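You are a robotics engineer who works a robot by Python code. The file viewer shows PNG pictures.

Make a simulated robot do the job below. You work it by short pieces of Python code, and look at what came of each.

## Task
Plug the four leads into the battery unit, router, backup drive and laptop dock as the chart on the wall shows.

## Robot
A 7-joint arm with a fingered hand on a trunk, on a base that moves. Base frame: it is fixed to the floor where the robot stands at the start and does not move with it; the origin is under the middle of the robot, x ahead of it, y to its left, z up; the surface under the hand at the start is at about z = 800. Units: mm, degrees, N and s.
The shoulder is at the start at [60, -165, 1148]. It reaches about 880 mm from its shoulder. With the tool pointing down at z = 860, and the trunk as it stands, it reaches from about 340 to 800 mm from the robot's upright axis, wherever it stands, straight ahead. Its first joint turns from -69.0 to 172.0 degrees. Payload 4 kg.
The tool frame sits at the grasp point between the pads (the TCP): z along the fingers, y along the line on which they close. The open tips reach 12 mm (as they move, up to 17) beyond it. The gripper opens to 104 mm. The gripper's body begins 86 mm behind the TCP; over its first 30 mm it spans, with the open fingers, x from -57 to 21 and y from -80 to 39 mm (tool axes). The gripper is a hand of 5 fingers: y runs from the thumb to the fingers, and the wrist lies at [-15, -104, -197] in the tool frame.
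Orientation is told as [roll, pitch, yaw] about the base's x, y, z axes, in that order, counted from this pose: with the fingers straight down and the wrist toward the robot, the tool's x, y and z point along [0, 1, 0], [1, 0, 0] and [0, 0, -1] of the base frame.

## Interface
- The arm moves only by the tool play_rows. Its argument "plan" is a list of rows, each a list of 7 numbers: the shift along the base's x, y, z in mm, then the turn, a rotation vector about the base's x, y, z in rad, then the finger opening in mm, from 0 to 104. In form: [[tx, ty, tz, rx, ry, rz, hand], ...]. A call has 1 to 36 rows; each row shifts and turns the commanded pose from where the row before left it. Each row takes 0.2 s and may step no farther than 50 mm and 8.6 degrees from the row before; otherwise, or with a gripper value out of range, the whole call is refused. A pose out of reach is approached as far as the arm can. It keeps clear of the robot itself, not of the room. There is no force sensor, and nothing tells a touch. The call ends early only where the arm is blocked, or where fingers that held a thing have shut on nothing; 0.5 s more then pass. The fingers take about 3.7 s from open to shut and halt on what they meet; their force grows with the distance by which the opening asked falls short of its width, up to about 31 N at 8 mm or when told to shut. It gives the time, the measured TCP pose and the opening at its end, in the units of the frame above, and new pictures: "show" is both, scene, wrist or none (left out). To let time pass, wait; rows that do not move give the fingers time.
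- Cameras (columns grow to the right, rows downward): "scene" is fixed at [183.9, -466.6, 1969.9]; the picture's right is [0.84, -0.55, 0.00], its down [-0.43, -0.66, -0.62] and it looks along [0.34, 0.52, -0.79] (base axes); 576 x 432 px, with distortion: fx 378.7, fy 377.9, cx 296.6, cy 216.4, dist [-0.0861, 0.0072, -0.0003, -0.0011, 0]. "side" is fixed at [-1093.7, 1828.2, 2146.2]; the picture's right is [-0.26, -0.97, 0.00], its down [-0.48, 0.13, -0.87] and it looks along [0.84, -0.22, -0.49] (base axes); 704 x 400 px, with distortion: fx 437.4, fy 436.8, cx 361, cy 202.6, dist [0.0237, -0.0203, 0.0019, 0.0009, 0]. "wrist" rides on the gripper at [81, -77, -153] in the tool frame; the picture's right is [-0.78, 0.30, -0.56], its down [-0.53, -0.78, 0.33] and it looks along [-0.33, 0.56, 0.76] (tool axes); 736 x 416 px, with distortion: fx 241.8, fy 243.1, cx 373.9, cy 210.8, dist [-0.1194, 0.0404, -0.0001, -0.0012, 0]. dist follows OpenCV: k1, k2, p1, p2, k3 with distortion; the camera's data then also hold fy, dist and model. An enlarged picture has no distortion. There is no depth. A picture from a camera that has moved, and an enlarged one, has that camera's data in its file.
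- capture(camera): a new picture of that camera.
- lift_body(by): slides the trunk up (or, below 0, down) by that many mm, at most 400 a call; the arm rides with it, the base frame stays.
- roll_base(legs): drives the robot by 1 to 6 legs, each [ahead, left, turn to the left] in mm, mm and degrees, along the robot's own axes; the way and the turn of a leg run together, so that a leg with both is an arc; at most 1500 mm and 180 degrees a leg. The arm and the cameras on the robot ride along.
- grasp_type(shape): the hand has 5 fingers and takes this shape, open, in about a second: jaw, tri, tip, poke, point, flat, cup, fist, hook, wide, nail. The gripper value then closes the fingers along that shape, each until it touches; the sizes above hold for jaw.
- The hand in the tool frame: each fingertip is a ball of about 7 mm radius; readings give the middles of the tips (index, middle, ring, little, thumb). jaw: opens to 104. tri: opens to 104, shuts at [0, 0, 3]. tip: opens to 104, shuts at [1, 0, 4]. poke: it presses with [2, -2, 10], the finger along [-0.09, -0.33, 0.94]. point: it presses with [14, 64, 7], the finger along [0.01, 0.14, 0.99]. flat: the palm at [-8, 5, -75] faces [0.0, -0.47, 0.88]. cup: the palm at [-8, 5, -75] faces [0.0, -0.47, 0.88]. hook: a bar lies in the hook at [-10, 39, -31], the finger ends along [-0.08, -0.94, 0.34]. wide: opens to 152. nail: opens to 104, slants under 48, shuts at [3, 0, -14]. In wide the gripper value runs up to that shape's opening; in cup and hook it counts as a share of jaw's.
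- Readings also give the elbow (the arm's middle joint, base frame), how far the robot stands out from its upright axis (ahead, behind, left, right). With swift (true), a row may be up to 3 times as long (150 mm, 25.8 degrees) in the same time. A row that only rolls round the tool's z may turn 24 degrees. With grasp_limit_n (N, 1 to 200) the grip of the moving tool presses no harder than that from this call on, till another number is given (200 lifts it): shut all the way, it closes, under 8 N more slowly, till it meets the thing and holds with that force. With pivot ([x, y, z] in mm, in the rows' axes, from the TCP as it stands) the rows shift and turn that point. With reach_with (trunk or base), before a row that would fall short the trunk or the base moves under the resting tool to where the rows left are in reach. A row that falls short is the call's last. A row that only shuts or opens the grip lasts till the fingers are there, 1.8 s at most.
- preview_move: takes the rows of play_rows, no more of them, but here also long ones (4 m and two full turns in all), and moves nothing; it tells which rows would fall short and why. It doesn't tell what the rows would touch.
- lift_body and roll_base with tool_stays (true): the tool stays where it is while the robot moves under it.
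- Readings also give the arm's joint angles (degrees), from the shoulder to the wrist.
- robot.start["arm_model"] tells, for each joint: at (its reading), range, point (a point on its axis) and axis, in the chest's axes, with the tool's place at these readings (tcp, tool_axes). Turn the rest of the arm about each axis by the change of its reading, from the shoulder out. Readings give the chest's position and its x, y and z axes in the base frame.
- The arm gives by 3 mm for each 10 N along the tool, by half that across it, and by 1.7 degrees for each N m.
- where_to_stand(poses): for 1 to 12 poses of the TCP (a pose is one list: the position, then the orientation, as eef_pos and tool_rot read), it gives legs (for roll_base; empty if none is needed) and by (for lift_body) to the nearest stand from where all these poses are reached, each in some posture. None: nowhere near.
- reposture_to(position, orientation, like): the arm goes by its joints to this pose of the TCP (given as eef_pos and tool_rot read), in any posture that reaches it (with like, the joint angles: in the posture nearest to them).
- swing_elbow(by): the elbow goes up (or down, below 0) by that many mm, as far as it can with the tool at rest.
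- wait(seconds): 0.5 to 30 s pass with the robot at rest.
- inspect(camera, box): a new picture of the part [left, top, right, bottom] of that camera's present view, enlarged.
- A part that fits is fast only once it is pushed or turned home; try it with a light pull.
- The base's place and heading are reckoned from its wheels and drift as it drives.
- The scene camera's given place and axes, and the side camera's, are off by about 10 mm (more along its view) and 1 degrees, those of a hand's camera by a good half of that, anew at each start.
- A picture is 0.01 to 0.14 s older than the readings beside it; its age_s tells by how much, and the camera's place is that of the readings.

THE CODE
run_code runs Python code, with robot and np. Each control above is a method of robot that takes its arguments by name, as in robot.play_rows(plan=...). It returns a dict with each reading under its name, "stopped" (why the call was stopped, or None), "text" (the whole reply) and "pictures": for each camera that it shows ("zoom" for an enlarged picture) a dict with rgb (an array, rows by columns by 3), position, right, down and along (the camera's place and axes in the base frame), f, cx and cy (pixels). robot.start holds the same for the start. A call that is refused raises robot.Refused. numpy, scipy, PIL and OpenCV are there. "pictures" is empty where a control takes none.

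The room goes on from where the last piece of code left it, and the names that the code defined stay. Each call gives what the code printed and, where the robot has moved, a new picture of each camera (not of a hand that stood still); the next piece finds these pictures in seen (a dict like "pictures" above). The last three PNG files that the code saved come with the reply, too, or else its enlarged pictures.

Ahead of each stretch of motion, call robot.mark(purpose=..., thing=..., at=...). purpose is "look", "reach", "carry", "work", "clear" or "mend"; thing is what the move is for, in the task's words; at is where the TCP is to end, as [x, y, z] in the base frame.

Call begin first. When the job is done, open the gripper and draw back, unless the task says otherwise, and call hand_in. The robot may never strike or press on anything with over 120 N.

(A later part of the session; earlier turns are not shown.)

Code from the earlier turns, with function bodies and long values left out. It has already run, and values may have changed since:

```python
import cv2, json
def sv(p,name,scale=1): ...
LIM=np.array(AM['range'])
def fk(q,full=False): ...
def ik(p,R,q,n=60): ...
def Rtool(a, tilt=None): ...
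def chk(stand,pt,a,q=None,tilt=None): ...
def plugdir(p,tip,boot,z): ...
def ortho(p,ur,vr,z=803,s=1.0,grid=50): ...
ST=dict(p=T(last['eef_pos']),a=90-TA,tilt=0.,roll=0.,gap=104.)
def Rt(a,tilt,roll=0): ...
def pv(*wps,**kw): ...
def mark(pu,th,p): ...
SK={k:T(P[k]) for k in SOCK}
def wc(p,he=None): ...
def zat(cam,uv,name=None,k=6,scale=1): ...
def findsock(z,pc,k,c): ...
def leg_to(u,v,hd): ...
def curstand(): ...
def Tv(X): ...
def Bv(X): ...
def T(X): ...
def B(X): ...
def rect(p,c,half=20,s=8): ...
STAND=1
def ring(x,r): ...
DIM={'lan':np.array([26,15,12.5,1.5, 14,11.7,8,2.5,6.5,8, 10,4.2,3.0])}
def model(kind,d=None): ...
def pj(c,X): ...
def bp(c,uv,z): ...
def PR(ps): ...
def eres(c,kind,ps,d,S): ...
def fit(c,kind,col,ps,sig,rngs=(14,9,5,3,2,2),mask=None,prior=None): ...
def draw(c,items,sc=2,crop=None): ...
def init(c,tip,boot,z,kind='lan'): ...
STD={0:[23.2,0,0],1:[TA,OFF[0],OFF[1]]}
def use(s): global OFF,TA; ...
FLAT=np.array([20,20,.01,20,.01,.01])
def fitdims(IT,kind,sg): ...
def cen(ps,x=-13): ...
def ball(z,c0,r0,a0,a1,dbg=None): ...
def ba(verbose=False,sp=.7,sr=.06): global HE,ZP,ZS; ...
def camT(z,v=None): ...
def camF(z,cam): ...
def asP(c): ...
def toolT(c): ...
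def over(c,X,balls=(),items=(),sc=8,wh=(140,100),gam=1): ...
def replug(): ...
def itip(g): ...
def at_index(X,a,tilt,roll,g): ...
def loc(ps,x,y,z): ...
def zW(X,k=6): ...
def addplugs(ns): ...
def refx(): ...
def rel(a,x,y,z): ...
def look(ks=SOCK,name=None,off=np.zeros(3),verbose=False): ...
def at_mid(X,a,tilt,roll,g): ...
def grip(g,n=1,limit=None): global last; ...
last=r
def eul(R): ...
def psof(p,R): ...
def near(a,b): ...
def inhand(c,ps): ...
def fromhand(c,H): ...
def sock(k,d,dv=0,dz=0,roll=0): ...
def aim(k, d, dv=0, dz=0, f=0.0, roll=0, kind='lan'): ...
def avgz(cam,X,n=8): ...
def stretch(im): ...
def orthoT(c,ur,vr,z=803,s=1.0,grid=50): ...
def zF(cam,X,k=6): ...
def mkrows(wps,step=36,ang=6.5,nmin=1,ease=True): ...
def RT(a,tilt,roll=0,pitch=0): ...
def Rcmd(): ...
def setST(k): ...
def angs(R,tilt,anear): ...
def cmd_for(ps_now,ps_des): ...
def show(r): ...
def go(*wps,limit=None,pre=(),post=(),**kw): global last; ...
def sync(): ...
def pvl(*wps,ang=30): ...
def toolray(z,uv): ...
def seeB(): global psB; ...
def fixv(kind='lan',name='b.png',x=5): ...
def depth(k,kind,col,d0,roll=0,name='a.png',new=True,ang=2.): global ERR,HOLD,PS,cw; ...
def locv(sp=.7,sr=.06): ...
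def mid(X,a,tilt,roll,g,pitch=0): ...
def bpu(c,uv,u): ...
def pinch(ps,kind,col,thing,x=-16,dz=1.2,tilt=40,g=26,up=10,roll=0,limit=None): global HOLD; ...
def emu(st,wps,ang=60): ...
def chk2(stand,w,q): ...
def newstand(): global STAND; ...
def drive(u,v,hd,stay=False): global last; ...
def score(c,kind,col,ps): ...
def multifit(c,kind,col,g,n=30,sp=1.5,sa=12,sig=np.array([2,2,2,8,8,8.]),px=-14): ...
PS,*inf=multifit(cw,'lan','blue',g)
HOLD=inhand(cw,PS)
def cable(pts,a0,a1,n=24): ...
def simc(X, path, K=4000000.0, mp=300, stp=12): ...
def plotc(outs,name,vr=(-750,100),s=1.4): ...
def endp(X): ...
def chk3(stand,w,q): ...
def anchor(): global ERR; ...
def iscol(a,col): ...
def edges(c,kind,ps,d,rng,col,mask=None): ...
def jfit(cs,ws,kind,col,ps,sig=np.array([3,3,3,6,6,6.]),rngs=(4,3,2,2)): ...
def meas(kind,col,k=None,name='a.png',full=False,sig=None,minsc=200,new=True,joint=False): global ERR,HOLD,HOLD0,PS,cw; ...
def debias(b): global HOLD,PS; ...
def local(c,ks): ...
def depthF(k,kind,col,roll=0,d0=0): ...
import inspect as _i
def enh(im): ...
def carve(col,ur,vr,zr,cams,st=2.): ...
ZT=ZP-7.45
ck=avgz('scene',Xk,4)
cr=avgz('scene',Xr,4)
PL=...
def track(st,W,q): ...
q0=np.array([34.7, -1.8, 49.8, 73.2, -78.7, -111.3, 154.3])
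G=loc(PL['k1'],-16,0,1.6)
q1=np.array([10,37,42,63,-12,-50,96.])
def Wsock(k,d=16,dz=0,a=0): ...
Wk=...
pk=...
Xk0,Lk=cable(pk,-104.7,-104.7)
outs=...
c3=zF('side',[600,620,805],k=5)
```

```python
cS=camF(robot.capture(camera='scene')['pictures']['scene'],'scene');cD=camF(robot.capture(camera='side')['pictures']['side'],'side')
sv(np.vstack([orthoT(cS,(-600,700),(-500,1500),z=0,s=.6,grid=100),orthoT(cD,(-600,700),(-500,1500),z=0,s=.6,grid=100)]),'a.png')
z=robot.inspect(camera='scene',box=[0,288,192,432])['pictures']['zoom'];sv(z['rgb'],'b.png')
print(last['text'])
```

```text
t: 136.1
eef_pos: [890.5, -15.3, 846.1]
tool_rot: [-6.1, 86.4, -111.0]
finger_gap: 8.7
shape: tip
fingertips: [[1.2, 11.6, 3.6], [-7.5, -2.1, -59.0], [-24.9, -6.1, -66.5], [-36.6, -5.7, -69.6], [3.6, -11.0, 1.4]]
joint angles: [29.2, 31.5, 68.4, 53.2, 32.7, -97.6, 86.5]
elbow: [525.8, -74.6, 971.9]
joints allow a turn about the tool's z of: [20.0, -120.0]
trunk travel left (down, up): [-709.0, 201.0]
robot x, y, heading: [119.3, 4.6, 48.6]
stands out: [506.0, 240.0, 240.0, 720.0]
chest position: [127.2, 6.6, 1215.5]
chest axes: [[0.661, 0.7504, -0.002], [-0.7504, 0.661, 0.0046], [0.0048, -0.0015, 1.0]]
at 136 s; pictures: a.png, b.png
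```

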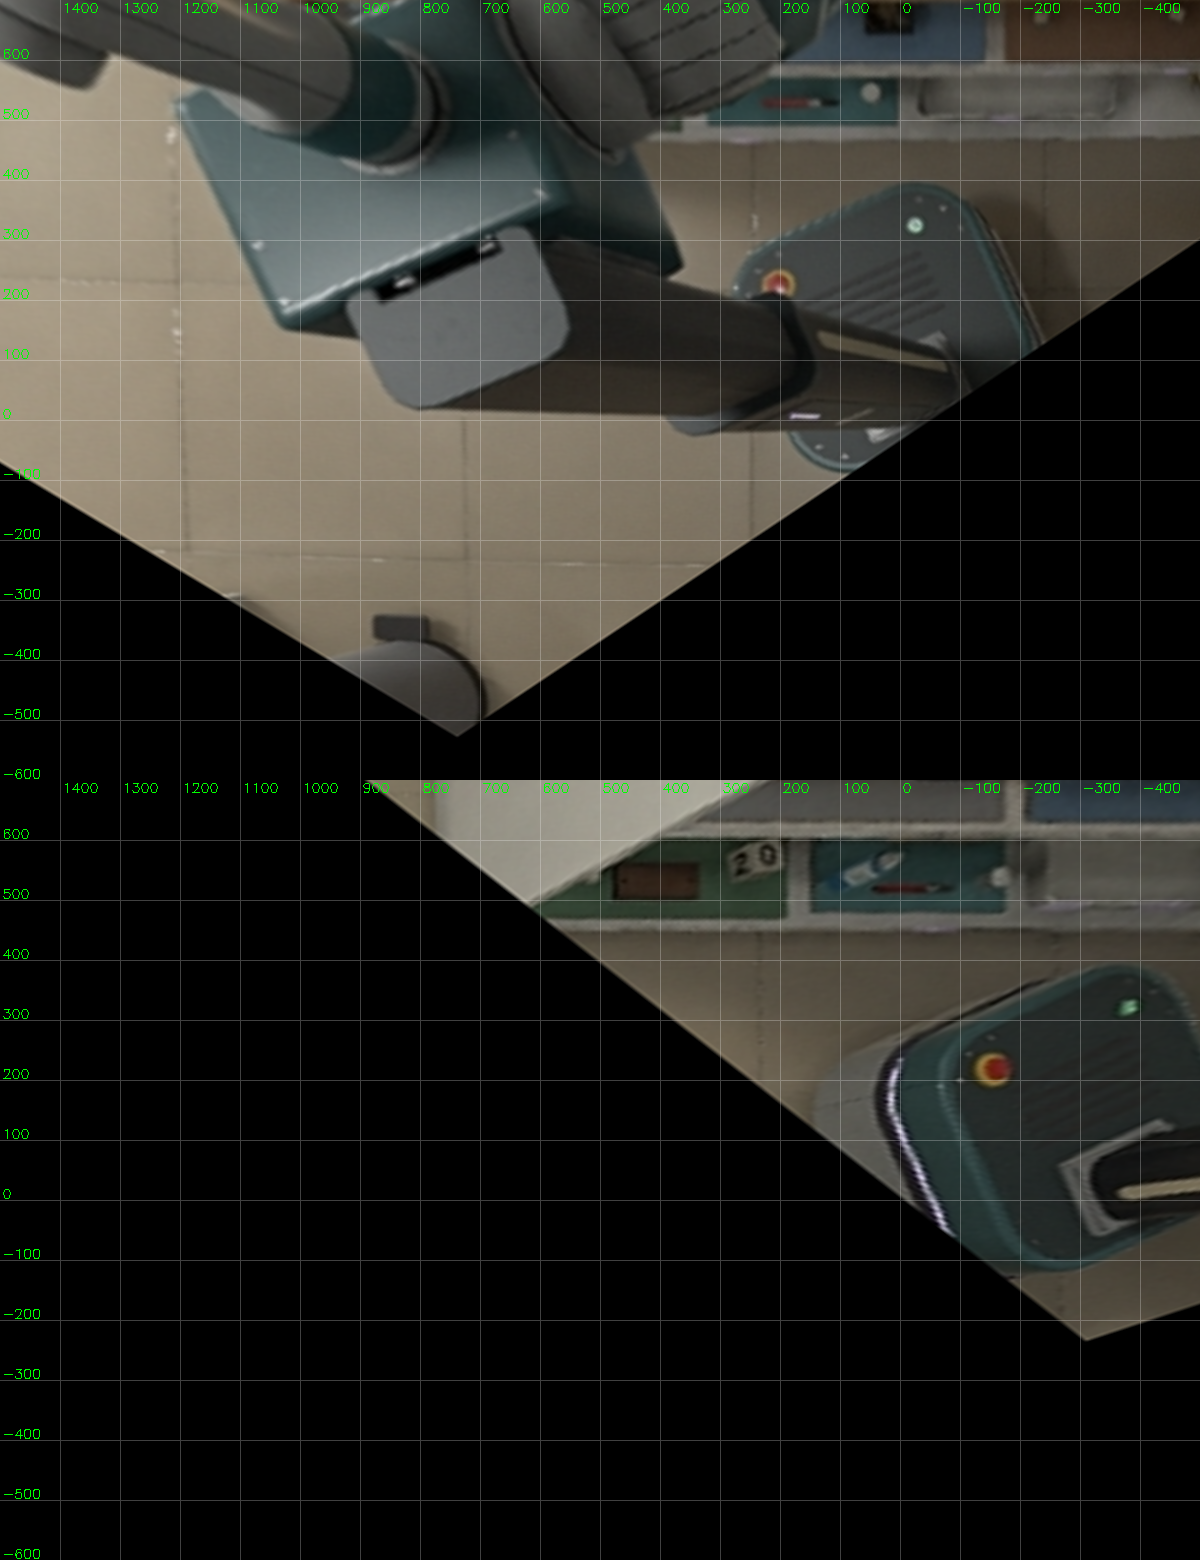

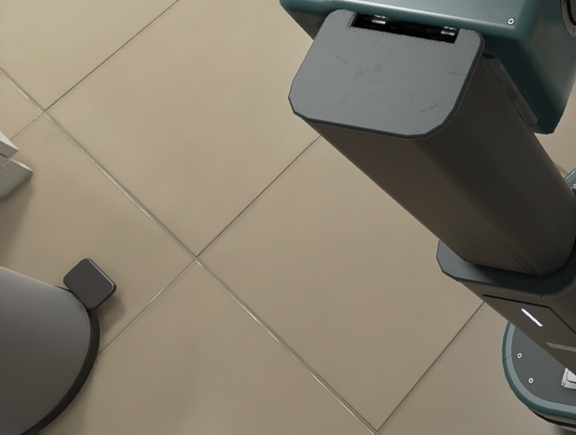

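```python
ERR=np.array([0.6,0.,-0.4]);c0=SK['lan2']+[-16,0,0]
cur=curstand()
for sv_new in (620,660,700):
    off=np.array([cur[0]-92,cur[1]-sv_new,0]);G=loc(PL['k1'],-16,0,1.6)+off;a=PL['k1'][3]
    W=[mid(c0+[-1,0,1],0,41,78,26),mid(c0+[-4,-4,5],2,40,48,26),mid(c0+[-24,-18,34],-2,40,20,26),mid([690,-405,905],-40,40,3,24),mid(G+[0,0,75],a,40,0,22)]
    print(sv_new);pvl(*W,mid(G,a,40,0,22))
```

```text
620
10 every row is in reach

660
10 every row is in reach

700
10 every row is in reach
at 136 s; pictures: scene, wrist, side
```

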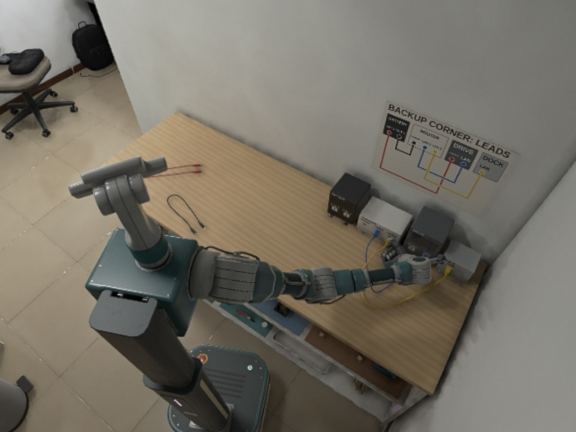

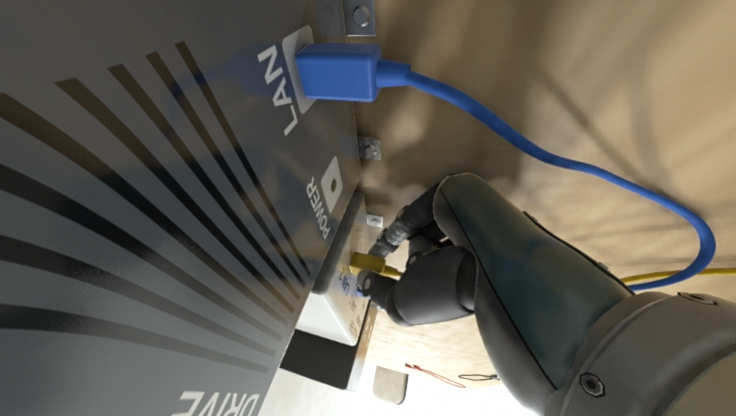

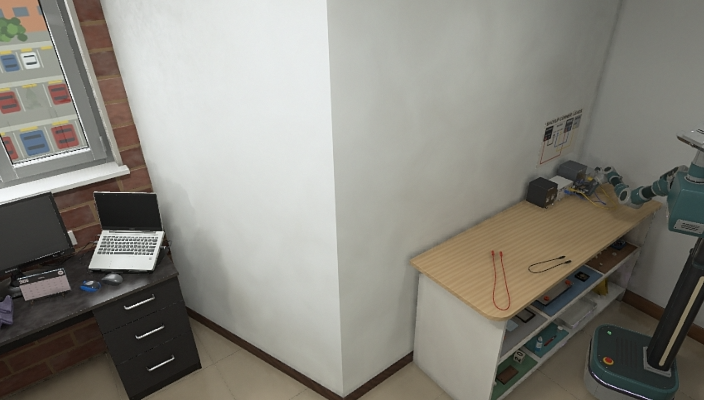

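```python
off=np.array([cur[0]-92,cur[1]-690,0]);G=loc(PL['k1'],-16,0,1.6)+off;a=PL['k1'][3]
W=[mid(c0+[-1,0,1],0,41,78,26),mid(c0+[-4,-4,5],2,40,48,26),mid(c0+[-24,-18,34],-2,40,20,26),mid([690,-410,905],-40,40,3,24),mid(G+[0,0,75],a,40,0,22)]
mark('clear','yellow lead plug in router LAN 2',W[2]['p'])
go(*W[:3],pre=[26],step=20,ang=7.5)
X=np.array([740,-400,830.]);sv(cv2.resize(zF('side',X,k=6)['rgb'],None,fx=2,fy=2),'a.png')
```

```text
t 139.7 stop None | tcpT [ 772.71 -393.51  883.4 ] err [-3.4   0.23  0.23] rerr [ 0.11  0.18 -0.06] gap 26.3 
  q [13.5, 19.4, 42.4, 97.4, -6.0, -83.2, 90.9] elbow [ 367. -243.  910.] chest z 1214.0 tips [-0.5, 19.0, 3.9] [-0.4, -21.0, 3.6]
at 140 s; pictures: scene, wrist, side, a.png
```

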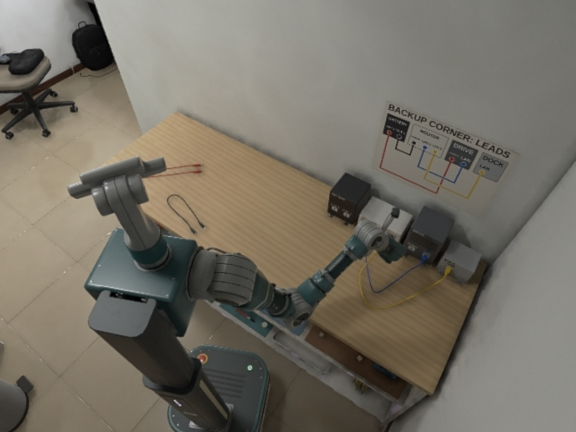

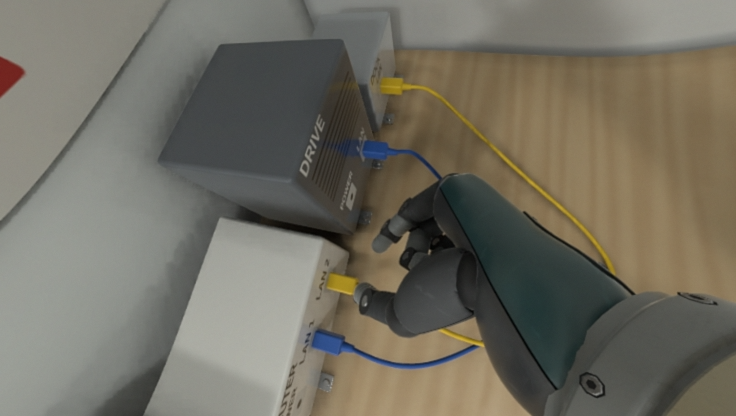

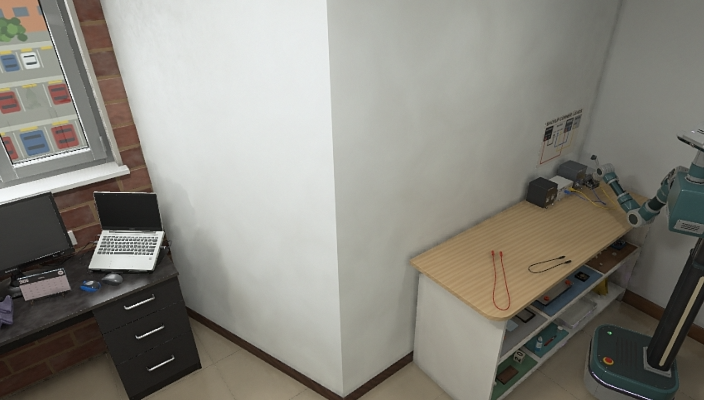

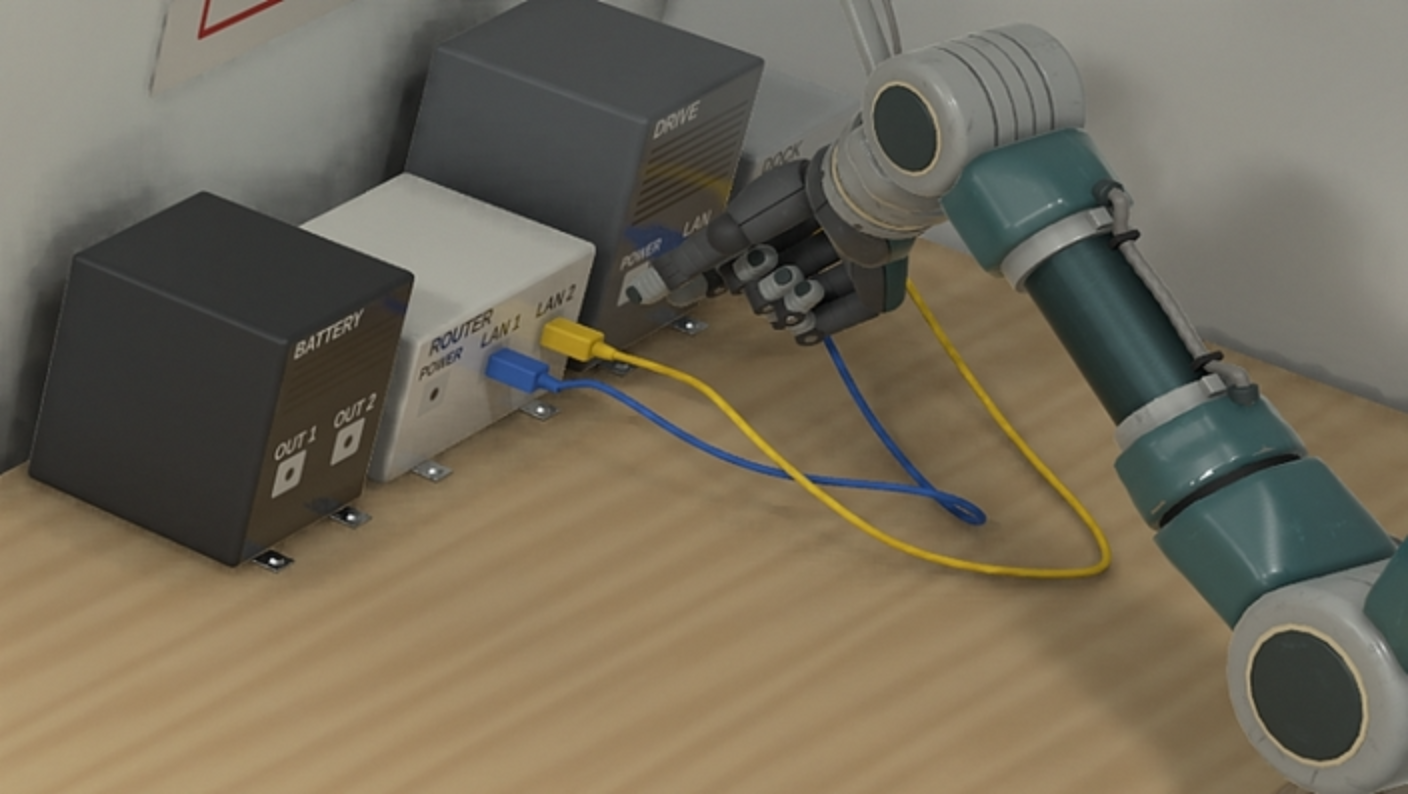

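```python
mark('reach','black lead, first plug',W[-1]['p']-off)
go(*W[3:],step=42,ang=7.8)
drive(92,690,cur[2])
cw=camT(zW(cen(PL['k1'],-10)+[-15,0,0],k=3));sv(draw(cw,[('pow',PL['k1']),('pow',PL['k2'])],1.5),'a.png')
```

```text
t 143.4 stop None | tcpT [ 503.71 -473.99  887.2 ] err [-1.19 -1.35  0.39] rerr [-0.02  0.32 -0.13] gap 22.5 
  q [31.9, 7.0, 64.4, 92.3, -84.7, -115.3, 136.8] elbow [ 426. -142.  933.] chest z 1212.9 tips [1.0, 18.4, 3.5] [0.3, -19.6, 3.6]
t 147.2 stop None | tcpT [496.32 254.91 887.2 ] err [-5.92 -5.89  0.39] rerr [-0.03  0.32 -0.03] gap 22.5 
  q [31.8, 7.1, 64.5, 92.1, -84.5, -115.2, 136.8] elbow [412. 581. 934.] chest z 1213.7 tips [1.0, 18.4, 3.5] [0.3, -19.6, 3.6]
stand [  93.11  681.83   25.67 1213.7 ]
at 147 s; pictures: scene, wrist, side, a.png
```

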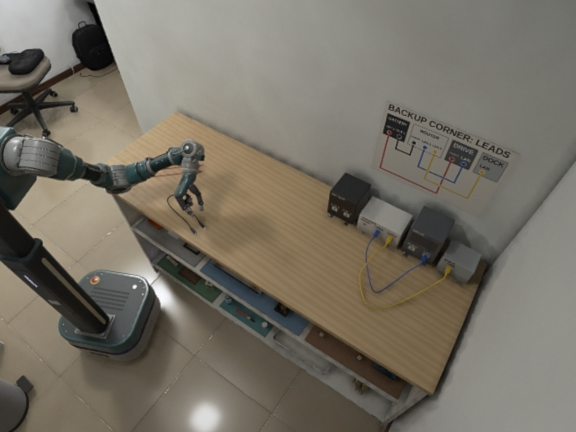

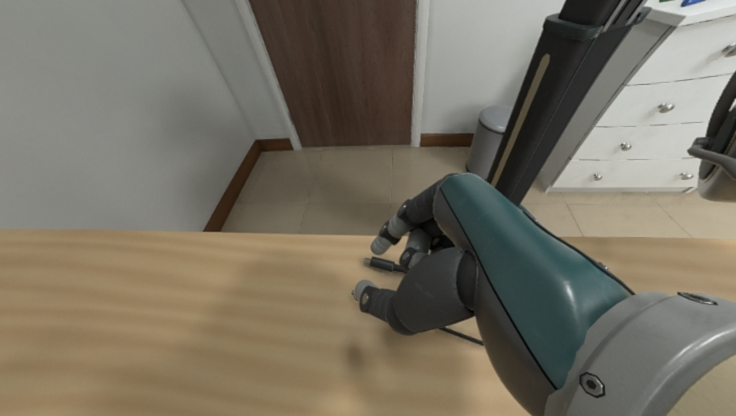

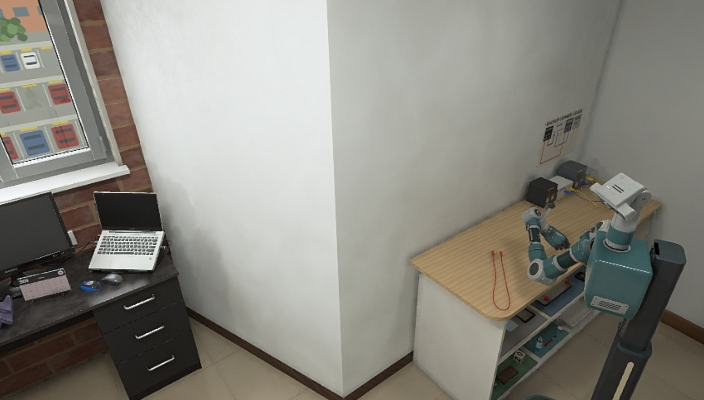

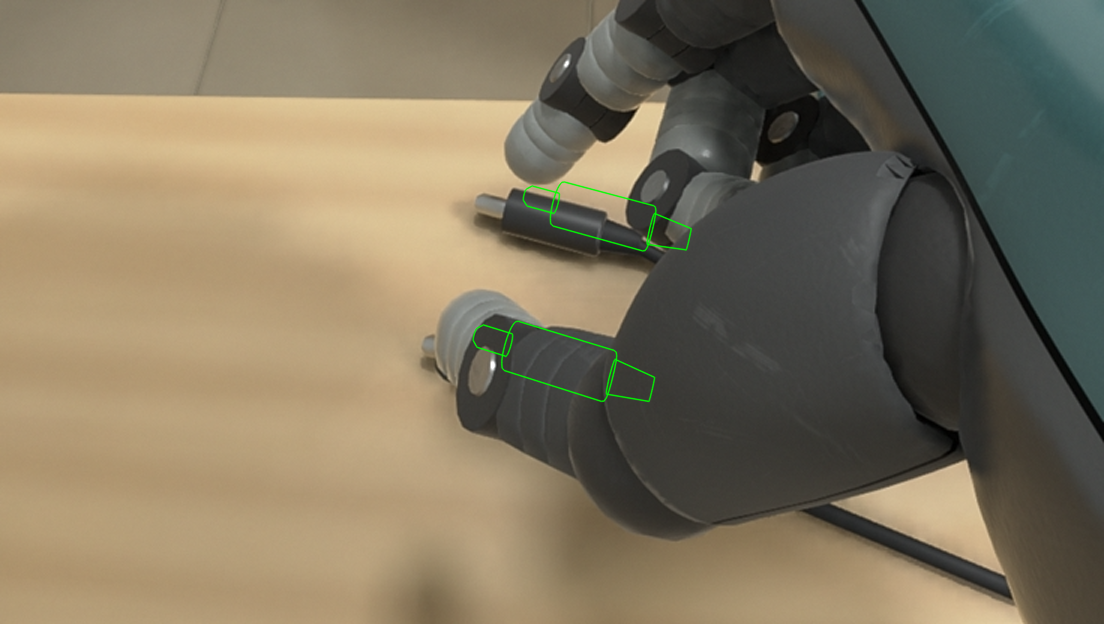

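```python
g=init(cw,np.array([476,203])/1.5,np.array([644,241])/1.5,ZT+6,'pow');print(g)
ca=avgz('wrist',cen(g,-10),4)
k2w,*inf=fit(ca,'pow','black',g,FLAT,rngs=(12,8,5,3,2,2));print(k2w,inf)
IT=[dict(c=ca,ps=k2w,col='black')]
fitdims(IT,'pow',np.array([2,1,.5,1,.5,.5,.8,1,.6,.6]));k2w=IT[0]['ps'];print(k2w)
sv(draw(ca,[('pow',k2w)],3,crop=(1300,700)),'a.png')
e=[bp(cw,np.array(p)/1.5,ZT) for p in [(5,94.5),(535,100)]];print(e,np.degrees(np.arctan2(*(e[1]-e[0])[[1,0]])))
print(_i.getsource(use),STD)
```

```text
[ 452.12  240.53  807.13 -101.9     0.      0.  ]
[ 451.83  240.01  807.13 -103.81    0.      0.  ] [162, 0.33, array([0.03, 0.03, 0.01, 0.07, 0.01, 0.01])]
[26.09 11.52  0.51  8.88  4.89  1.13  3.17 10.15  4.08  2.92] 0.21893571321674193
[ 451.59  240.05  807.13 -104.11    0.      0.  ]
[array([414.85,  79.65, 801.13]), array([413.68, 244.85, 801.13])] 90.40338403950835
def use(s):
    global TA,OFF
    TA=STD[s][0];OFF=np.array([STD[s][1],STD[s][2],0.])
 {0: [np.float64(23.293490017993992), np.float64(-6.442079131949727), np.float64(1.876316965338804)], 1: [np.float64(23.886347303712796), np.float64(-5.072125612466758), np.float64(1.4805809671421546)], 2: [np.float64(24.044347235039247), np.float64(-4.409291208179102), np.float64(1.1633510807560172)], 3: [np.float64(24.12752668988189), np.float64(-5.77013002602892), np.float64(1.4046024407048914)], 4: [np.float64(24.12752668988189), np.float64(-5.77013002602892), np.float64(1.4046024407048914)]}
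at 147 s; pictures: a.png
```

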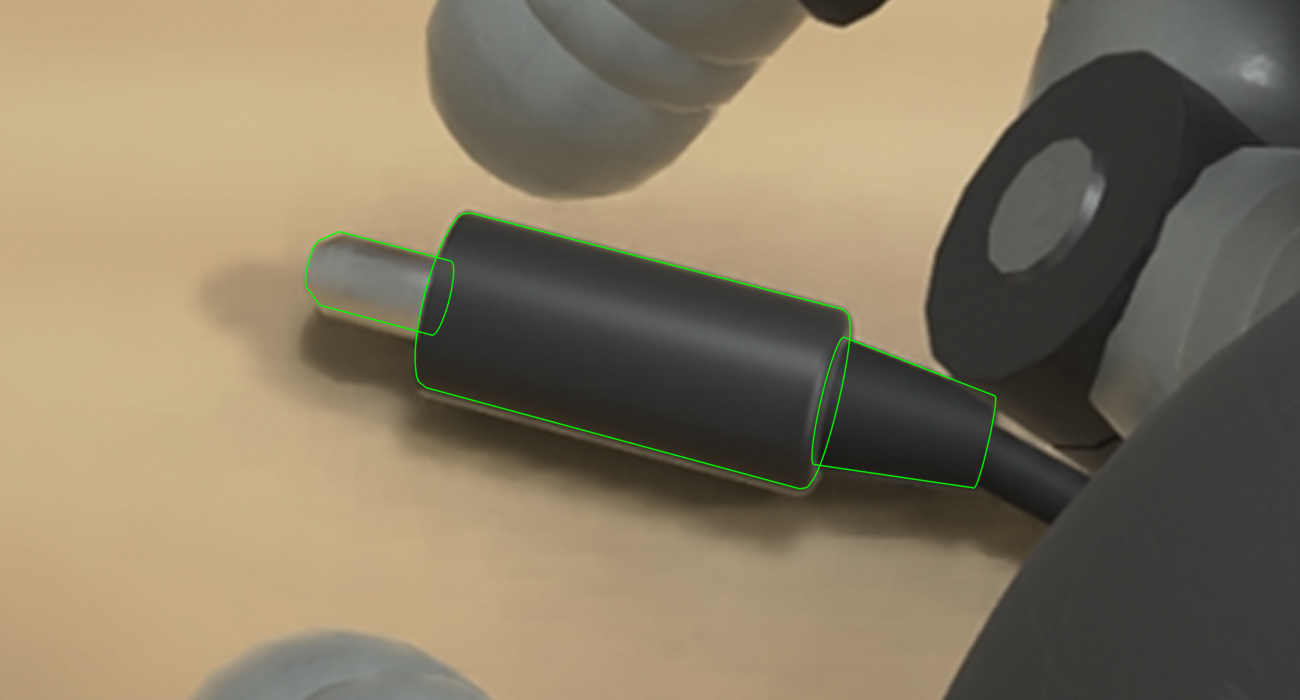

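```python
DIM['pow']=np.array([26.1,11.75,.55,8.9,5.3,1.15,3.2,10.1,4.1,2.9])
def rereg(seen_p,true_p,dang=0.):
    pb=B(seen_p);STD[STAND][0]+=dang;use(STAND);d=np.array(true_p)-T(pb);STD[STAND][1]+=d[0];STD[STAND][2]+=d[1];use(STAND);anchor();print('stand',np.array(curstand()))
rereg(k2w[:3]+[.15,0,0],PL['k2'][:3],.45)
k1=PL['k1'].copy();G=loc(k1,-16,0,1.6)
w=mid(G+[0,0,22],k1[3],40,0,21)
if pvl(w,mid(G,k1[3],40,0,21)):
    mark('reach','black lead, first plug',mid(G,k1[3],40,0,21)['p'])
    go(w,step=20)
    cw=camT(zW(cen(k1,-10)));p,R=toolT(cw);ERR=p-ST['p'];print('ERR',ERR)
    k1w,*inf=fit(cw,'pow','black',k1,FLAT,rngs=(20,12,8,5,3,2,2));print(k1w,k1,inf)
    sv(draw(cw,[('pow',k1w)],1.5),'a.png')
```

```text
anchor [-9.35  4.53  2.47] [-0.09  0.29 -0.3 ]
stand [  94.27  697.42   25.22 1213.7 ]
2 every row is in reach

t 148.9 stop None | tcpT [494.7  261.15 830.5 ] err [ 2.18  0.62 -2.91] rerr [ 0.05 -0.22 -0.08] gap 21.6 
  q [37.6, 3.7, 76.2, 85.6, -88.5, -103.1, 145.2] elbow [427. 619. 948.] chest z 1213.5 tips [1.0, 18.4, 3.5] [0.3, -19.6, 3.6]
ERR [-0.45  1.57 -1.  ]
[ 488.03  244.41  807.13 -104.17    0.     -0.  ] [ 487.88  242.88  807.13 -104.7     0.     -0.  ] [208, 0.28, array([0.02, 0.02, 0.01, 0.04, 0.01, 0.01])]
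at 149 s; pictures: scene, wrist, side, a.png
```

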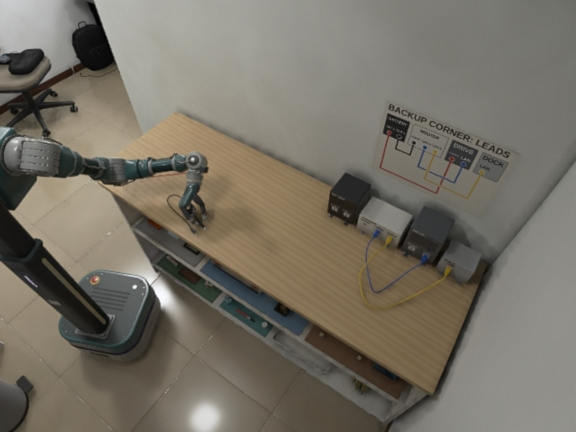

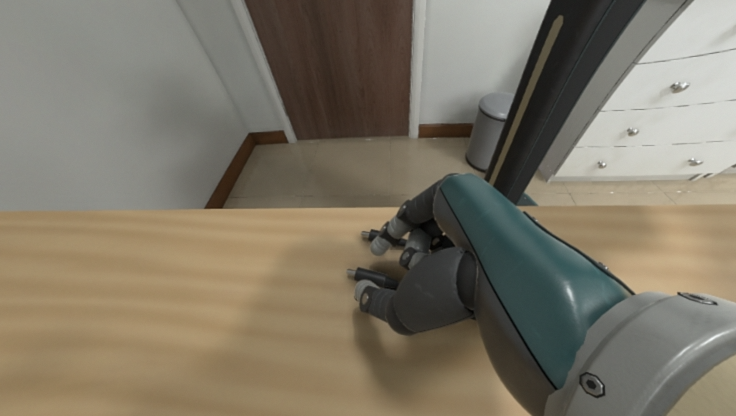

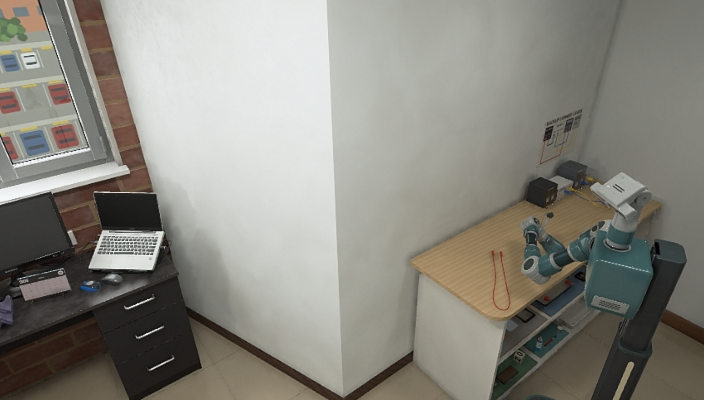

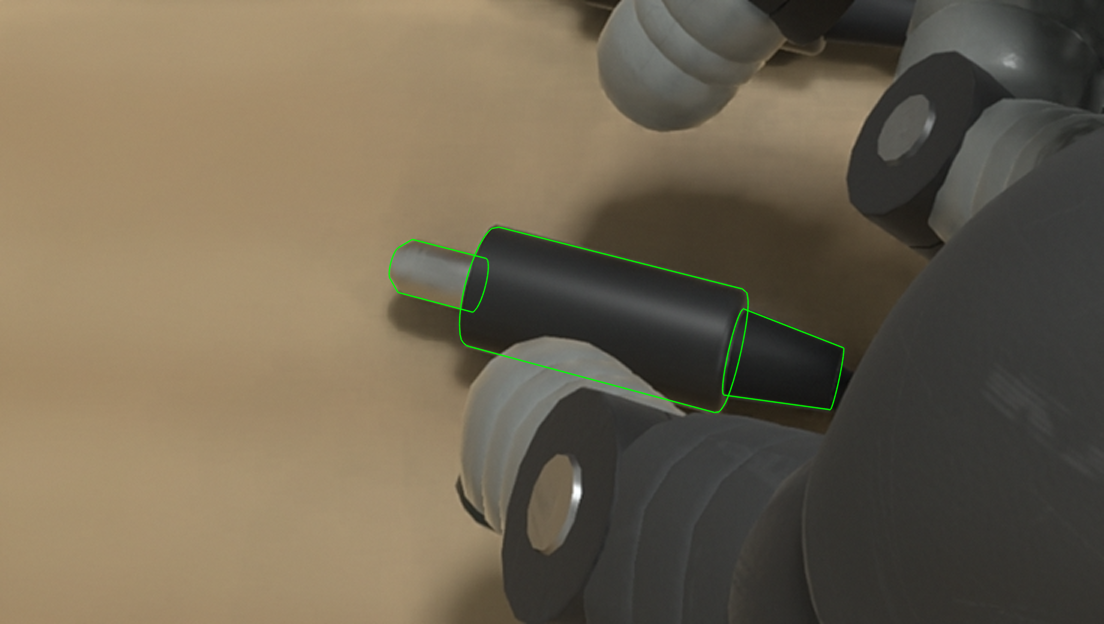

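```python
pinch(k1w,'pow','black','black lead, first plug',x=-17,dz=0.8,g=21,up=8,limit=17)
fixv('pow',x=-10)
```

```text
2 every row is in reach

t 151.3 stop None | tcpT [493.29 262.89 809.7 ] err [ 0.1   1.39 -1.91] rerr [-0.34 -0.12 -0.21] gap 4.7 
  q [36.5, 3.6, 77.2, 82.8, -87.1, -101.7, 148.2] elbow [420. 618. 944.] chest z 1214.1 tips [1.7, 9.1, 4.3] [2.1, -9.2, 2.3]

scores [167, 165, 164, 149, 142, 129]
plug [ 489.    242.98  804.87 -103.1     0.33    0.19] score 160 [0.27, array([0.09, 0.04, 0.19, 0.17, 0.41, 0.01])] 
  moved in hand [ 0.81  0.04 -2.45  1.13  0.09  0.  ] ERR [-0.27  0.12 -0.88]
  pinch in plug [-16.76  -0.43   3.28]
at 151 s; pictures: scene, wrist, side, a.png, b.png
```

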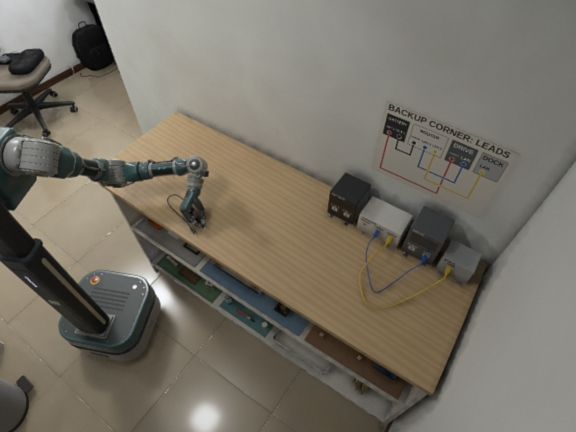

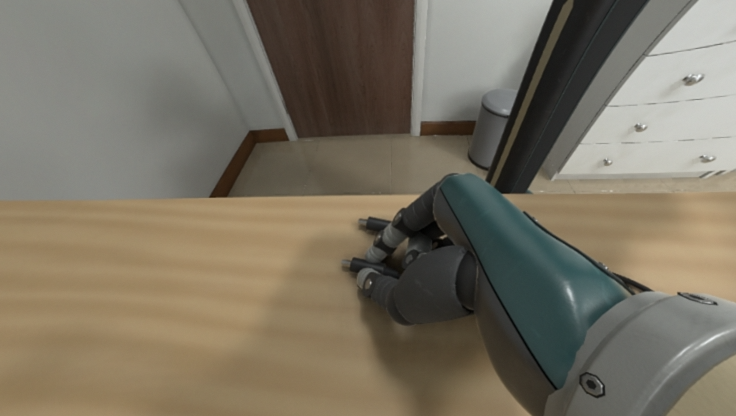

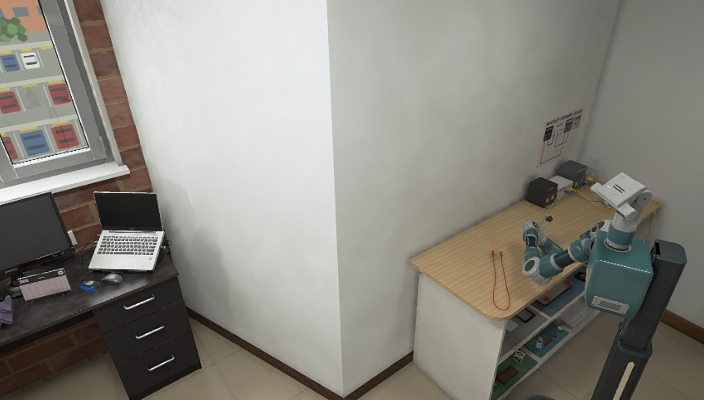

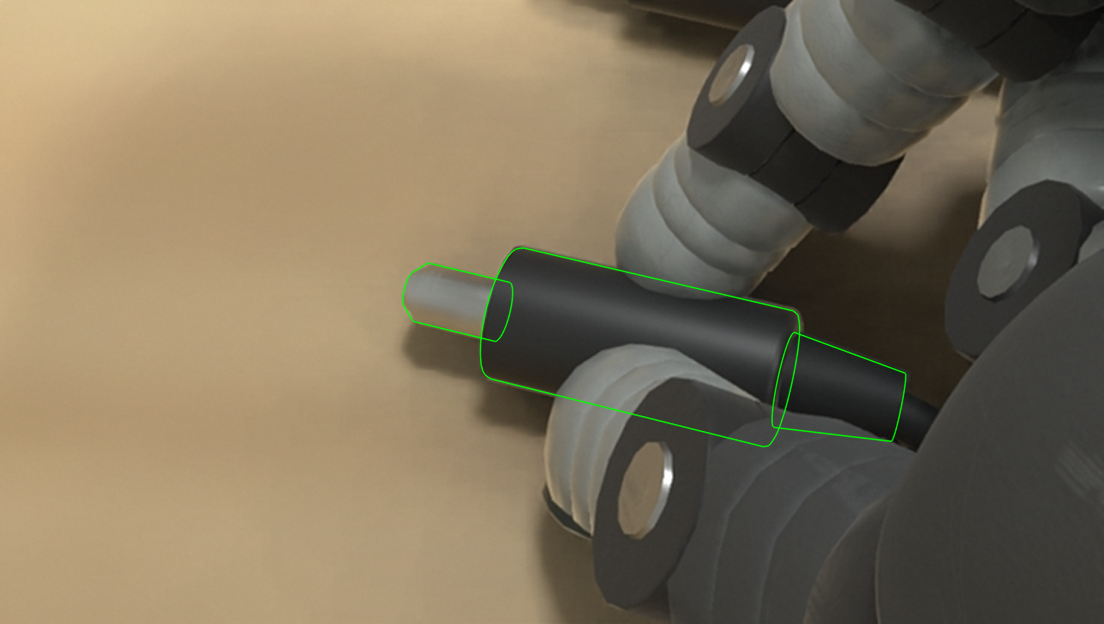

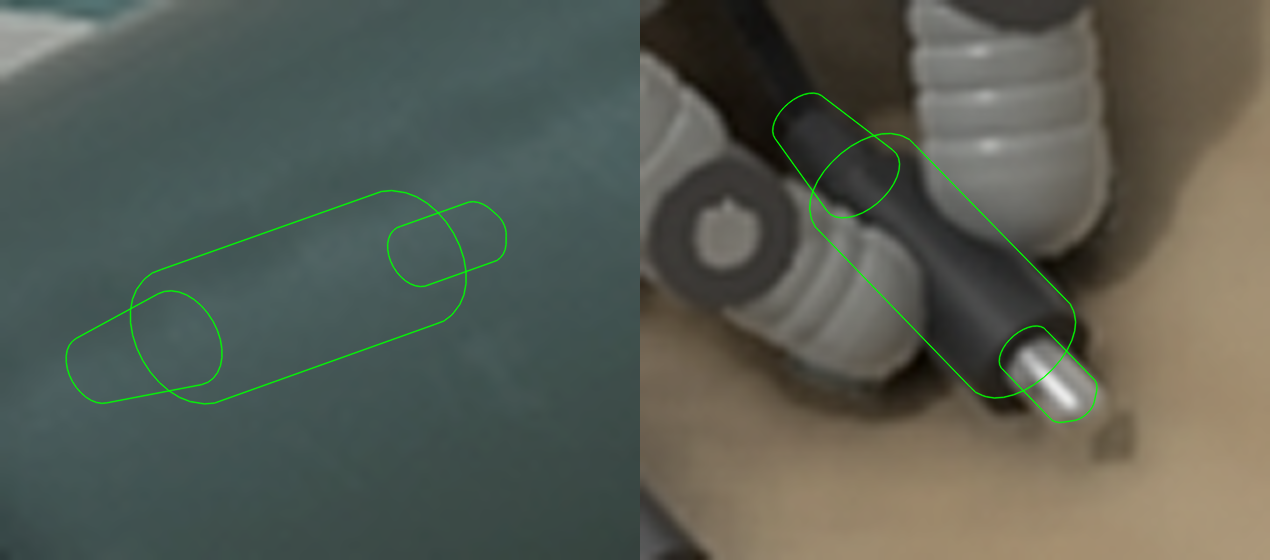

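```python
cs=avgz('scene',cen(k1,-12),6)
ks,*inf=fit(cs,'pow','black',k1,FLAT,rngs=(3,2,2));print(ks,inf[:2])
ca=avgz('wrist',cen(k1,-12),4)
kw,*inf=fit(ca,'pow','black',PS,np.array([3,3,3,5,.01,.01]),rngs=(3,2,2));print(kw,inf)
p,R=toolT(ca);ft=np.array(last['fingertips']);tp=[p+R@ft[0],p+R@ft[4]]
rel=[(t-kw[:3])@PR(kw) for t in tp];print(rel)
ims=[over(cs,cen(ks,-12),balls=[(loc(ks,*r_),7) for r_ in rel],items=[('pow',ks)],sc=9,wh=(100,90),gam=.8),over(ca,cen(kw,-12),balls=[(t,7) for t in tp],items=[('pow',kw)],sc=2,wh=(450,405),gam=.7)]
sv(np.hstack(ims),'a.png');print(last['text'])
```

```text
[ 488.56  242.34  807.13 -103.32    0.     -0.  ] [31, 0.8]
[ 488.86  242.95  804.54 -103.06    0.33    0.19] [168, 0.31, array([0.13, 0.06, 0.27, 0.05, 0.01, 0.01])]
[array([-15.19,  -9.42,   4.08]), array([-15.79,   8.9 ,   5.87])]
t: 151.3
eef_pos: [355.7, 432.2, 809.7]
tool_rot: [40.3, 0.2, -169.8]
finger_gap: 4.7
shape: tip
fingertips: [[1.7, 9.1, 4.3], [-9.3, -3.2, -54.1], [-24.7, -6.4, -61.0], [-35.6, -8.4, -67.0], [2.1, -9.2, 2.3]]
joint angles: [36.5, 3.6, 77.2, 82.8, -87.1, -101.7, 148.2]
elbow: [141.6, 724.7, 944.4]
joints allow a turn about the tool's z of: [40.0, -100.0]
trunk travel left (down, up): [-708.0, 202.0]
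robot x, y, heading: [-185.5, 658.8, 49.8]
stands out: [402.0, 240.0, 240.0, 580.0]
chest position: [-183.6, 655.8, 1214.1]
chest axes: [[0.646, 0.7633, -0.0014], [-0.7633, 0.646, 0.0018], [0.0023, -0.0001, 1.0]]
at 151 s; pictures: a.png
```

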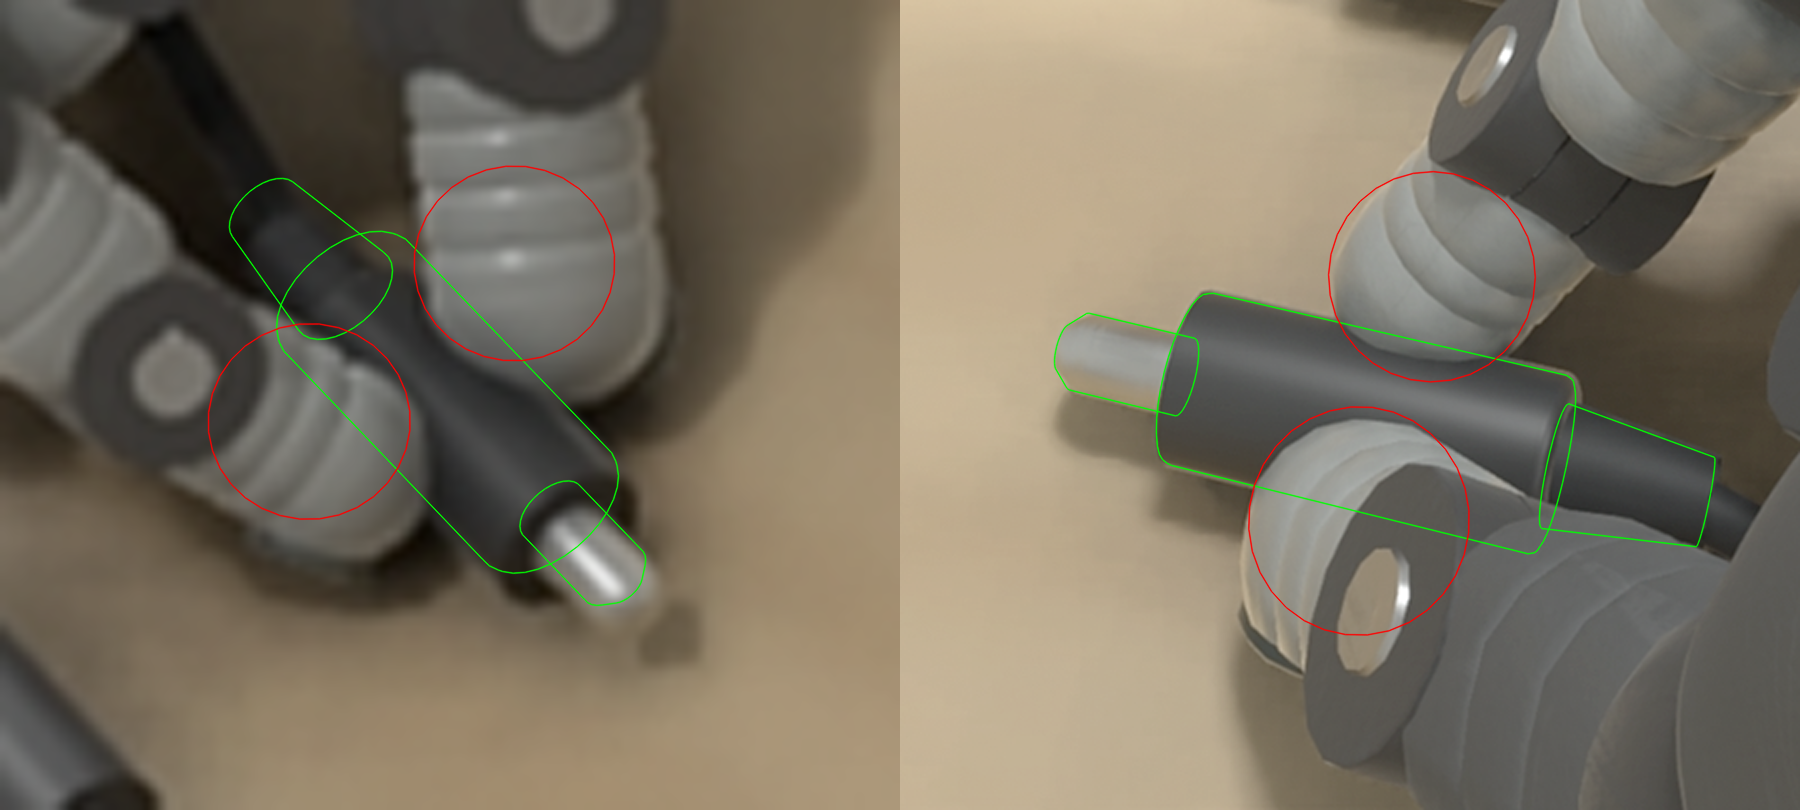

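```python
w=cmd_for(PS,PS+[6,-3,22,4,0,0])
mark('carry','black lead plug to router POWER',w['p'])
go(w,step=10)
meas('pow','black',minsc=100);print('  pinch in plug',(np.array([0,0,3.5])-HOLD[0])@HOLD[1]);fixv('pow',x=-10)
```

```text
t 152.5 stop None | tcpT [498.56 260.7  830.9 ] err [ 0.68  1.98 -2.71] rerr [ 0.12  0.08 -0.31] gap 2.7 
  q [36.6, 2.7, 75.1, 86.7, -87.8, -101.0, 142.5] elbow [421. 628. 944.] chest z 1213.9 tips [0.9, 9.0, 5.2] [0.9, -10.1, 3.0]

plug [495.89 241.05 823.47 -98.77  -1.04  -0.09] score 171 [0.25, array([0.08, 0.04, 0.18, 0.18, 0.42, 0.01])] 
  moved in hand [ 0.86  0.91 -1.49  0.51 -1.07  0.  ] ERR [-0.15  0.23 -2.69]
  pinch in plug [-15.82  -0.99   4.47]
at 153 s; pictures: scene, wrist, side, a.png, b.png
```

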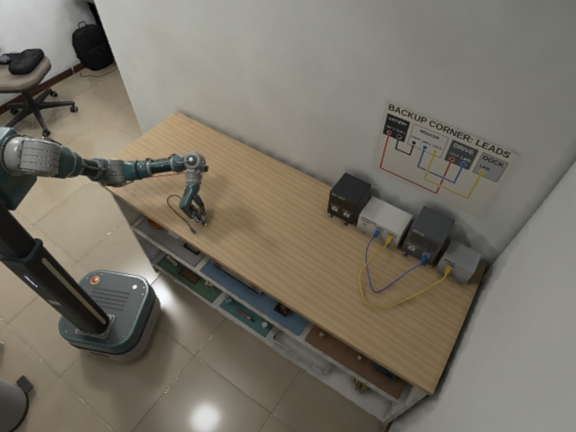

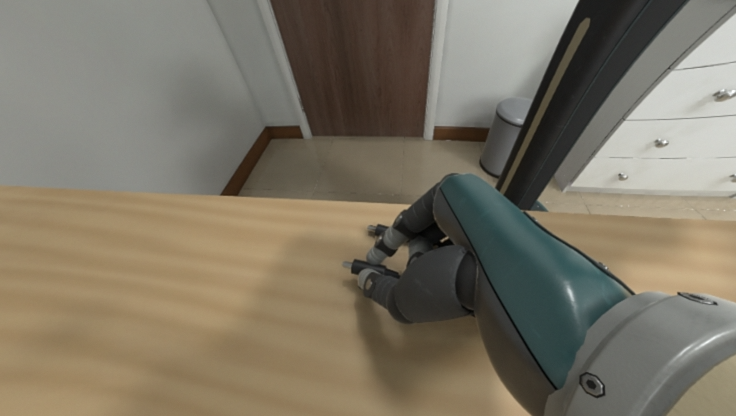

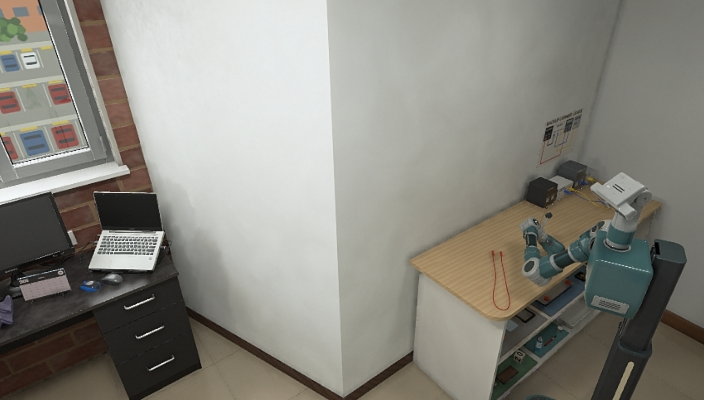

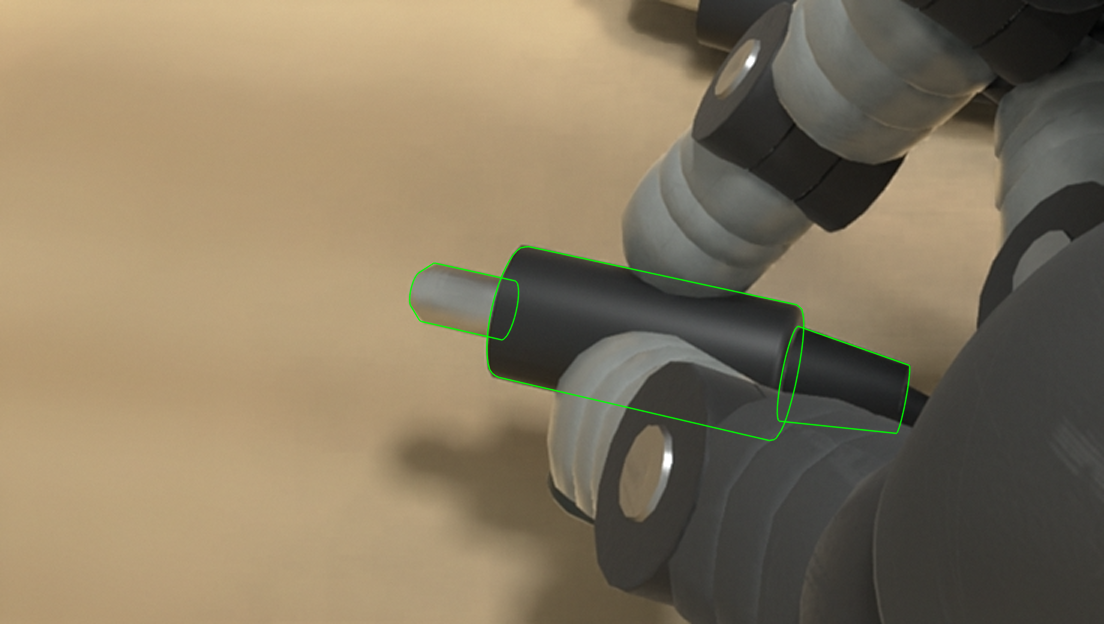

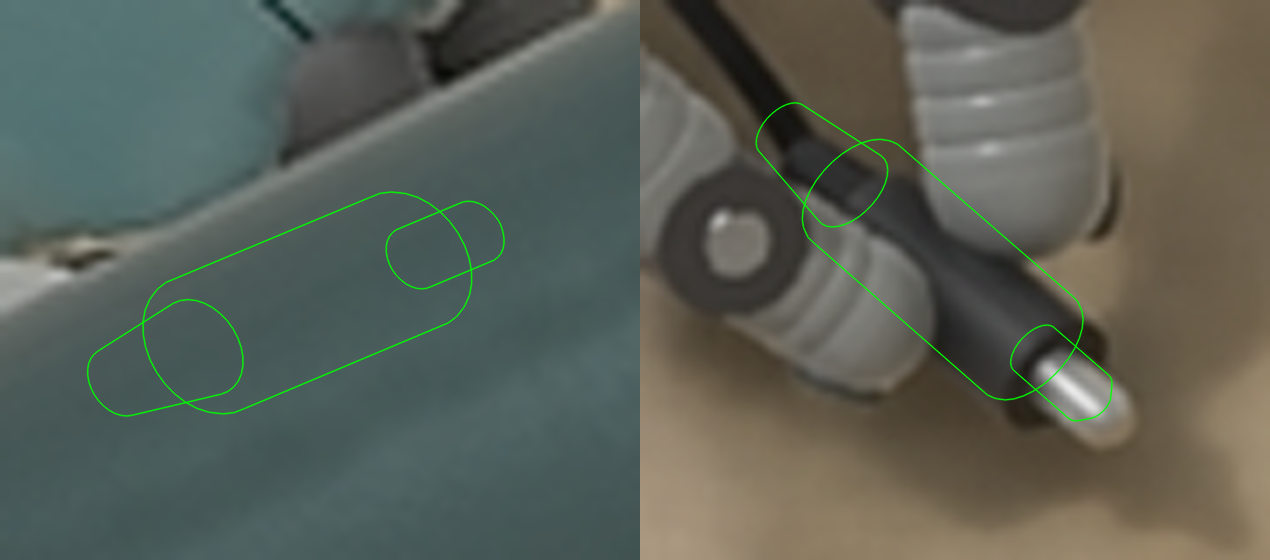

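```python
w=dict(p=ST['p']+[0,0,-16])
mark('mend','black lead, first plug (grip lower)',w['p'])
go(w,step=8)
meas('pow','black',minsc=100);print('  pinch in plug',(np.array([0,0,3.5])-HOLD[0])@HOLD[1]);fixv('pow',x=-10)
```

```text
t 153.8 stop None | tcpT [499.61 261.32 816.  ] err [ 1.73  2.59 -1.61] rerr [ 0.12  0.08 -0.31] gap 2.9 
  q [35.8, 2.6, 75.8, 84.8, -86.9, -100.2, 144.7] elbow [418. 625. 942.] chest z 1213.9 tips [0.9, 9.0, 5.2] [0.5, -10.9, 2.9]

plug [495.91 241.71 808.63 -98.81  -0.77  -0.14] score 157 [0.27, array([0.13, 0.07, 0.29, 0.19, 0.44, 0.01])] 
  moved in hand [ 0.16 -0.16  0.09 -0.11  0.27  0.  ] ERR [-0.3   1.06 -1.62]
  pinch in plug [-15.93  -1.2    4.45]
at 154 s; pictures: scene, wrist, side, a.png, b.png
```

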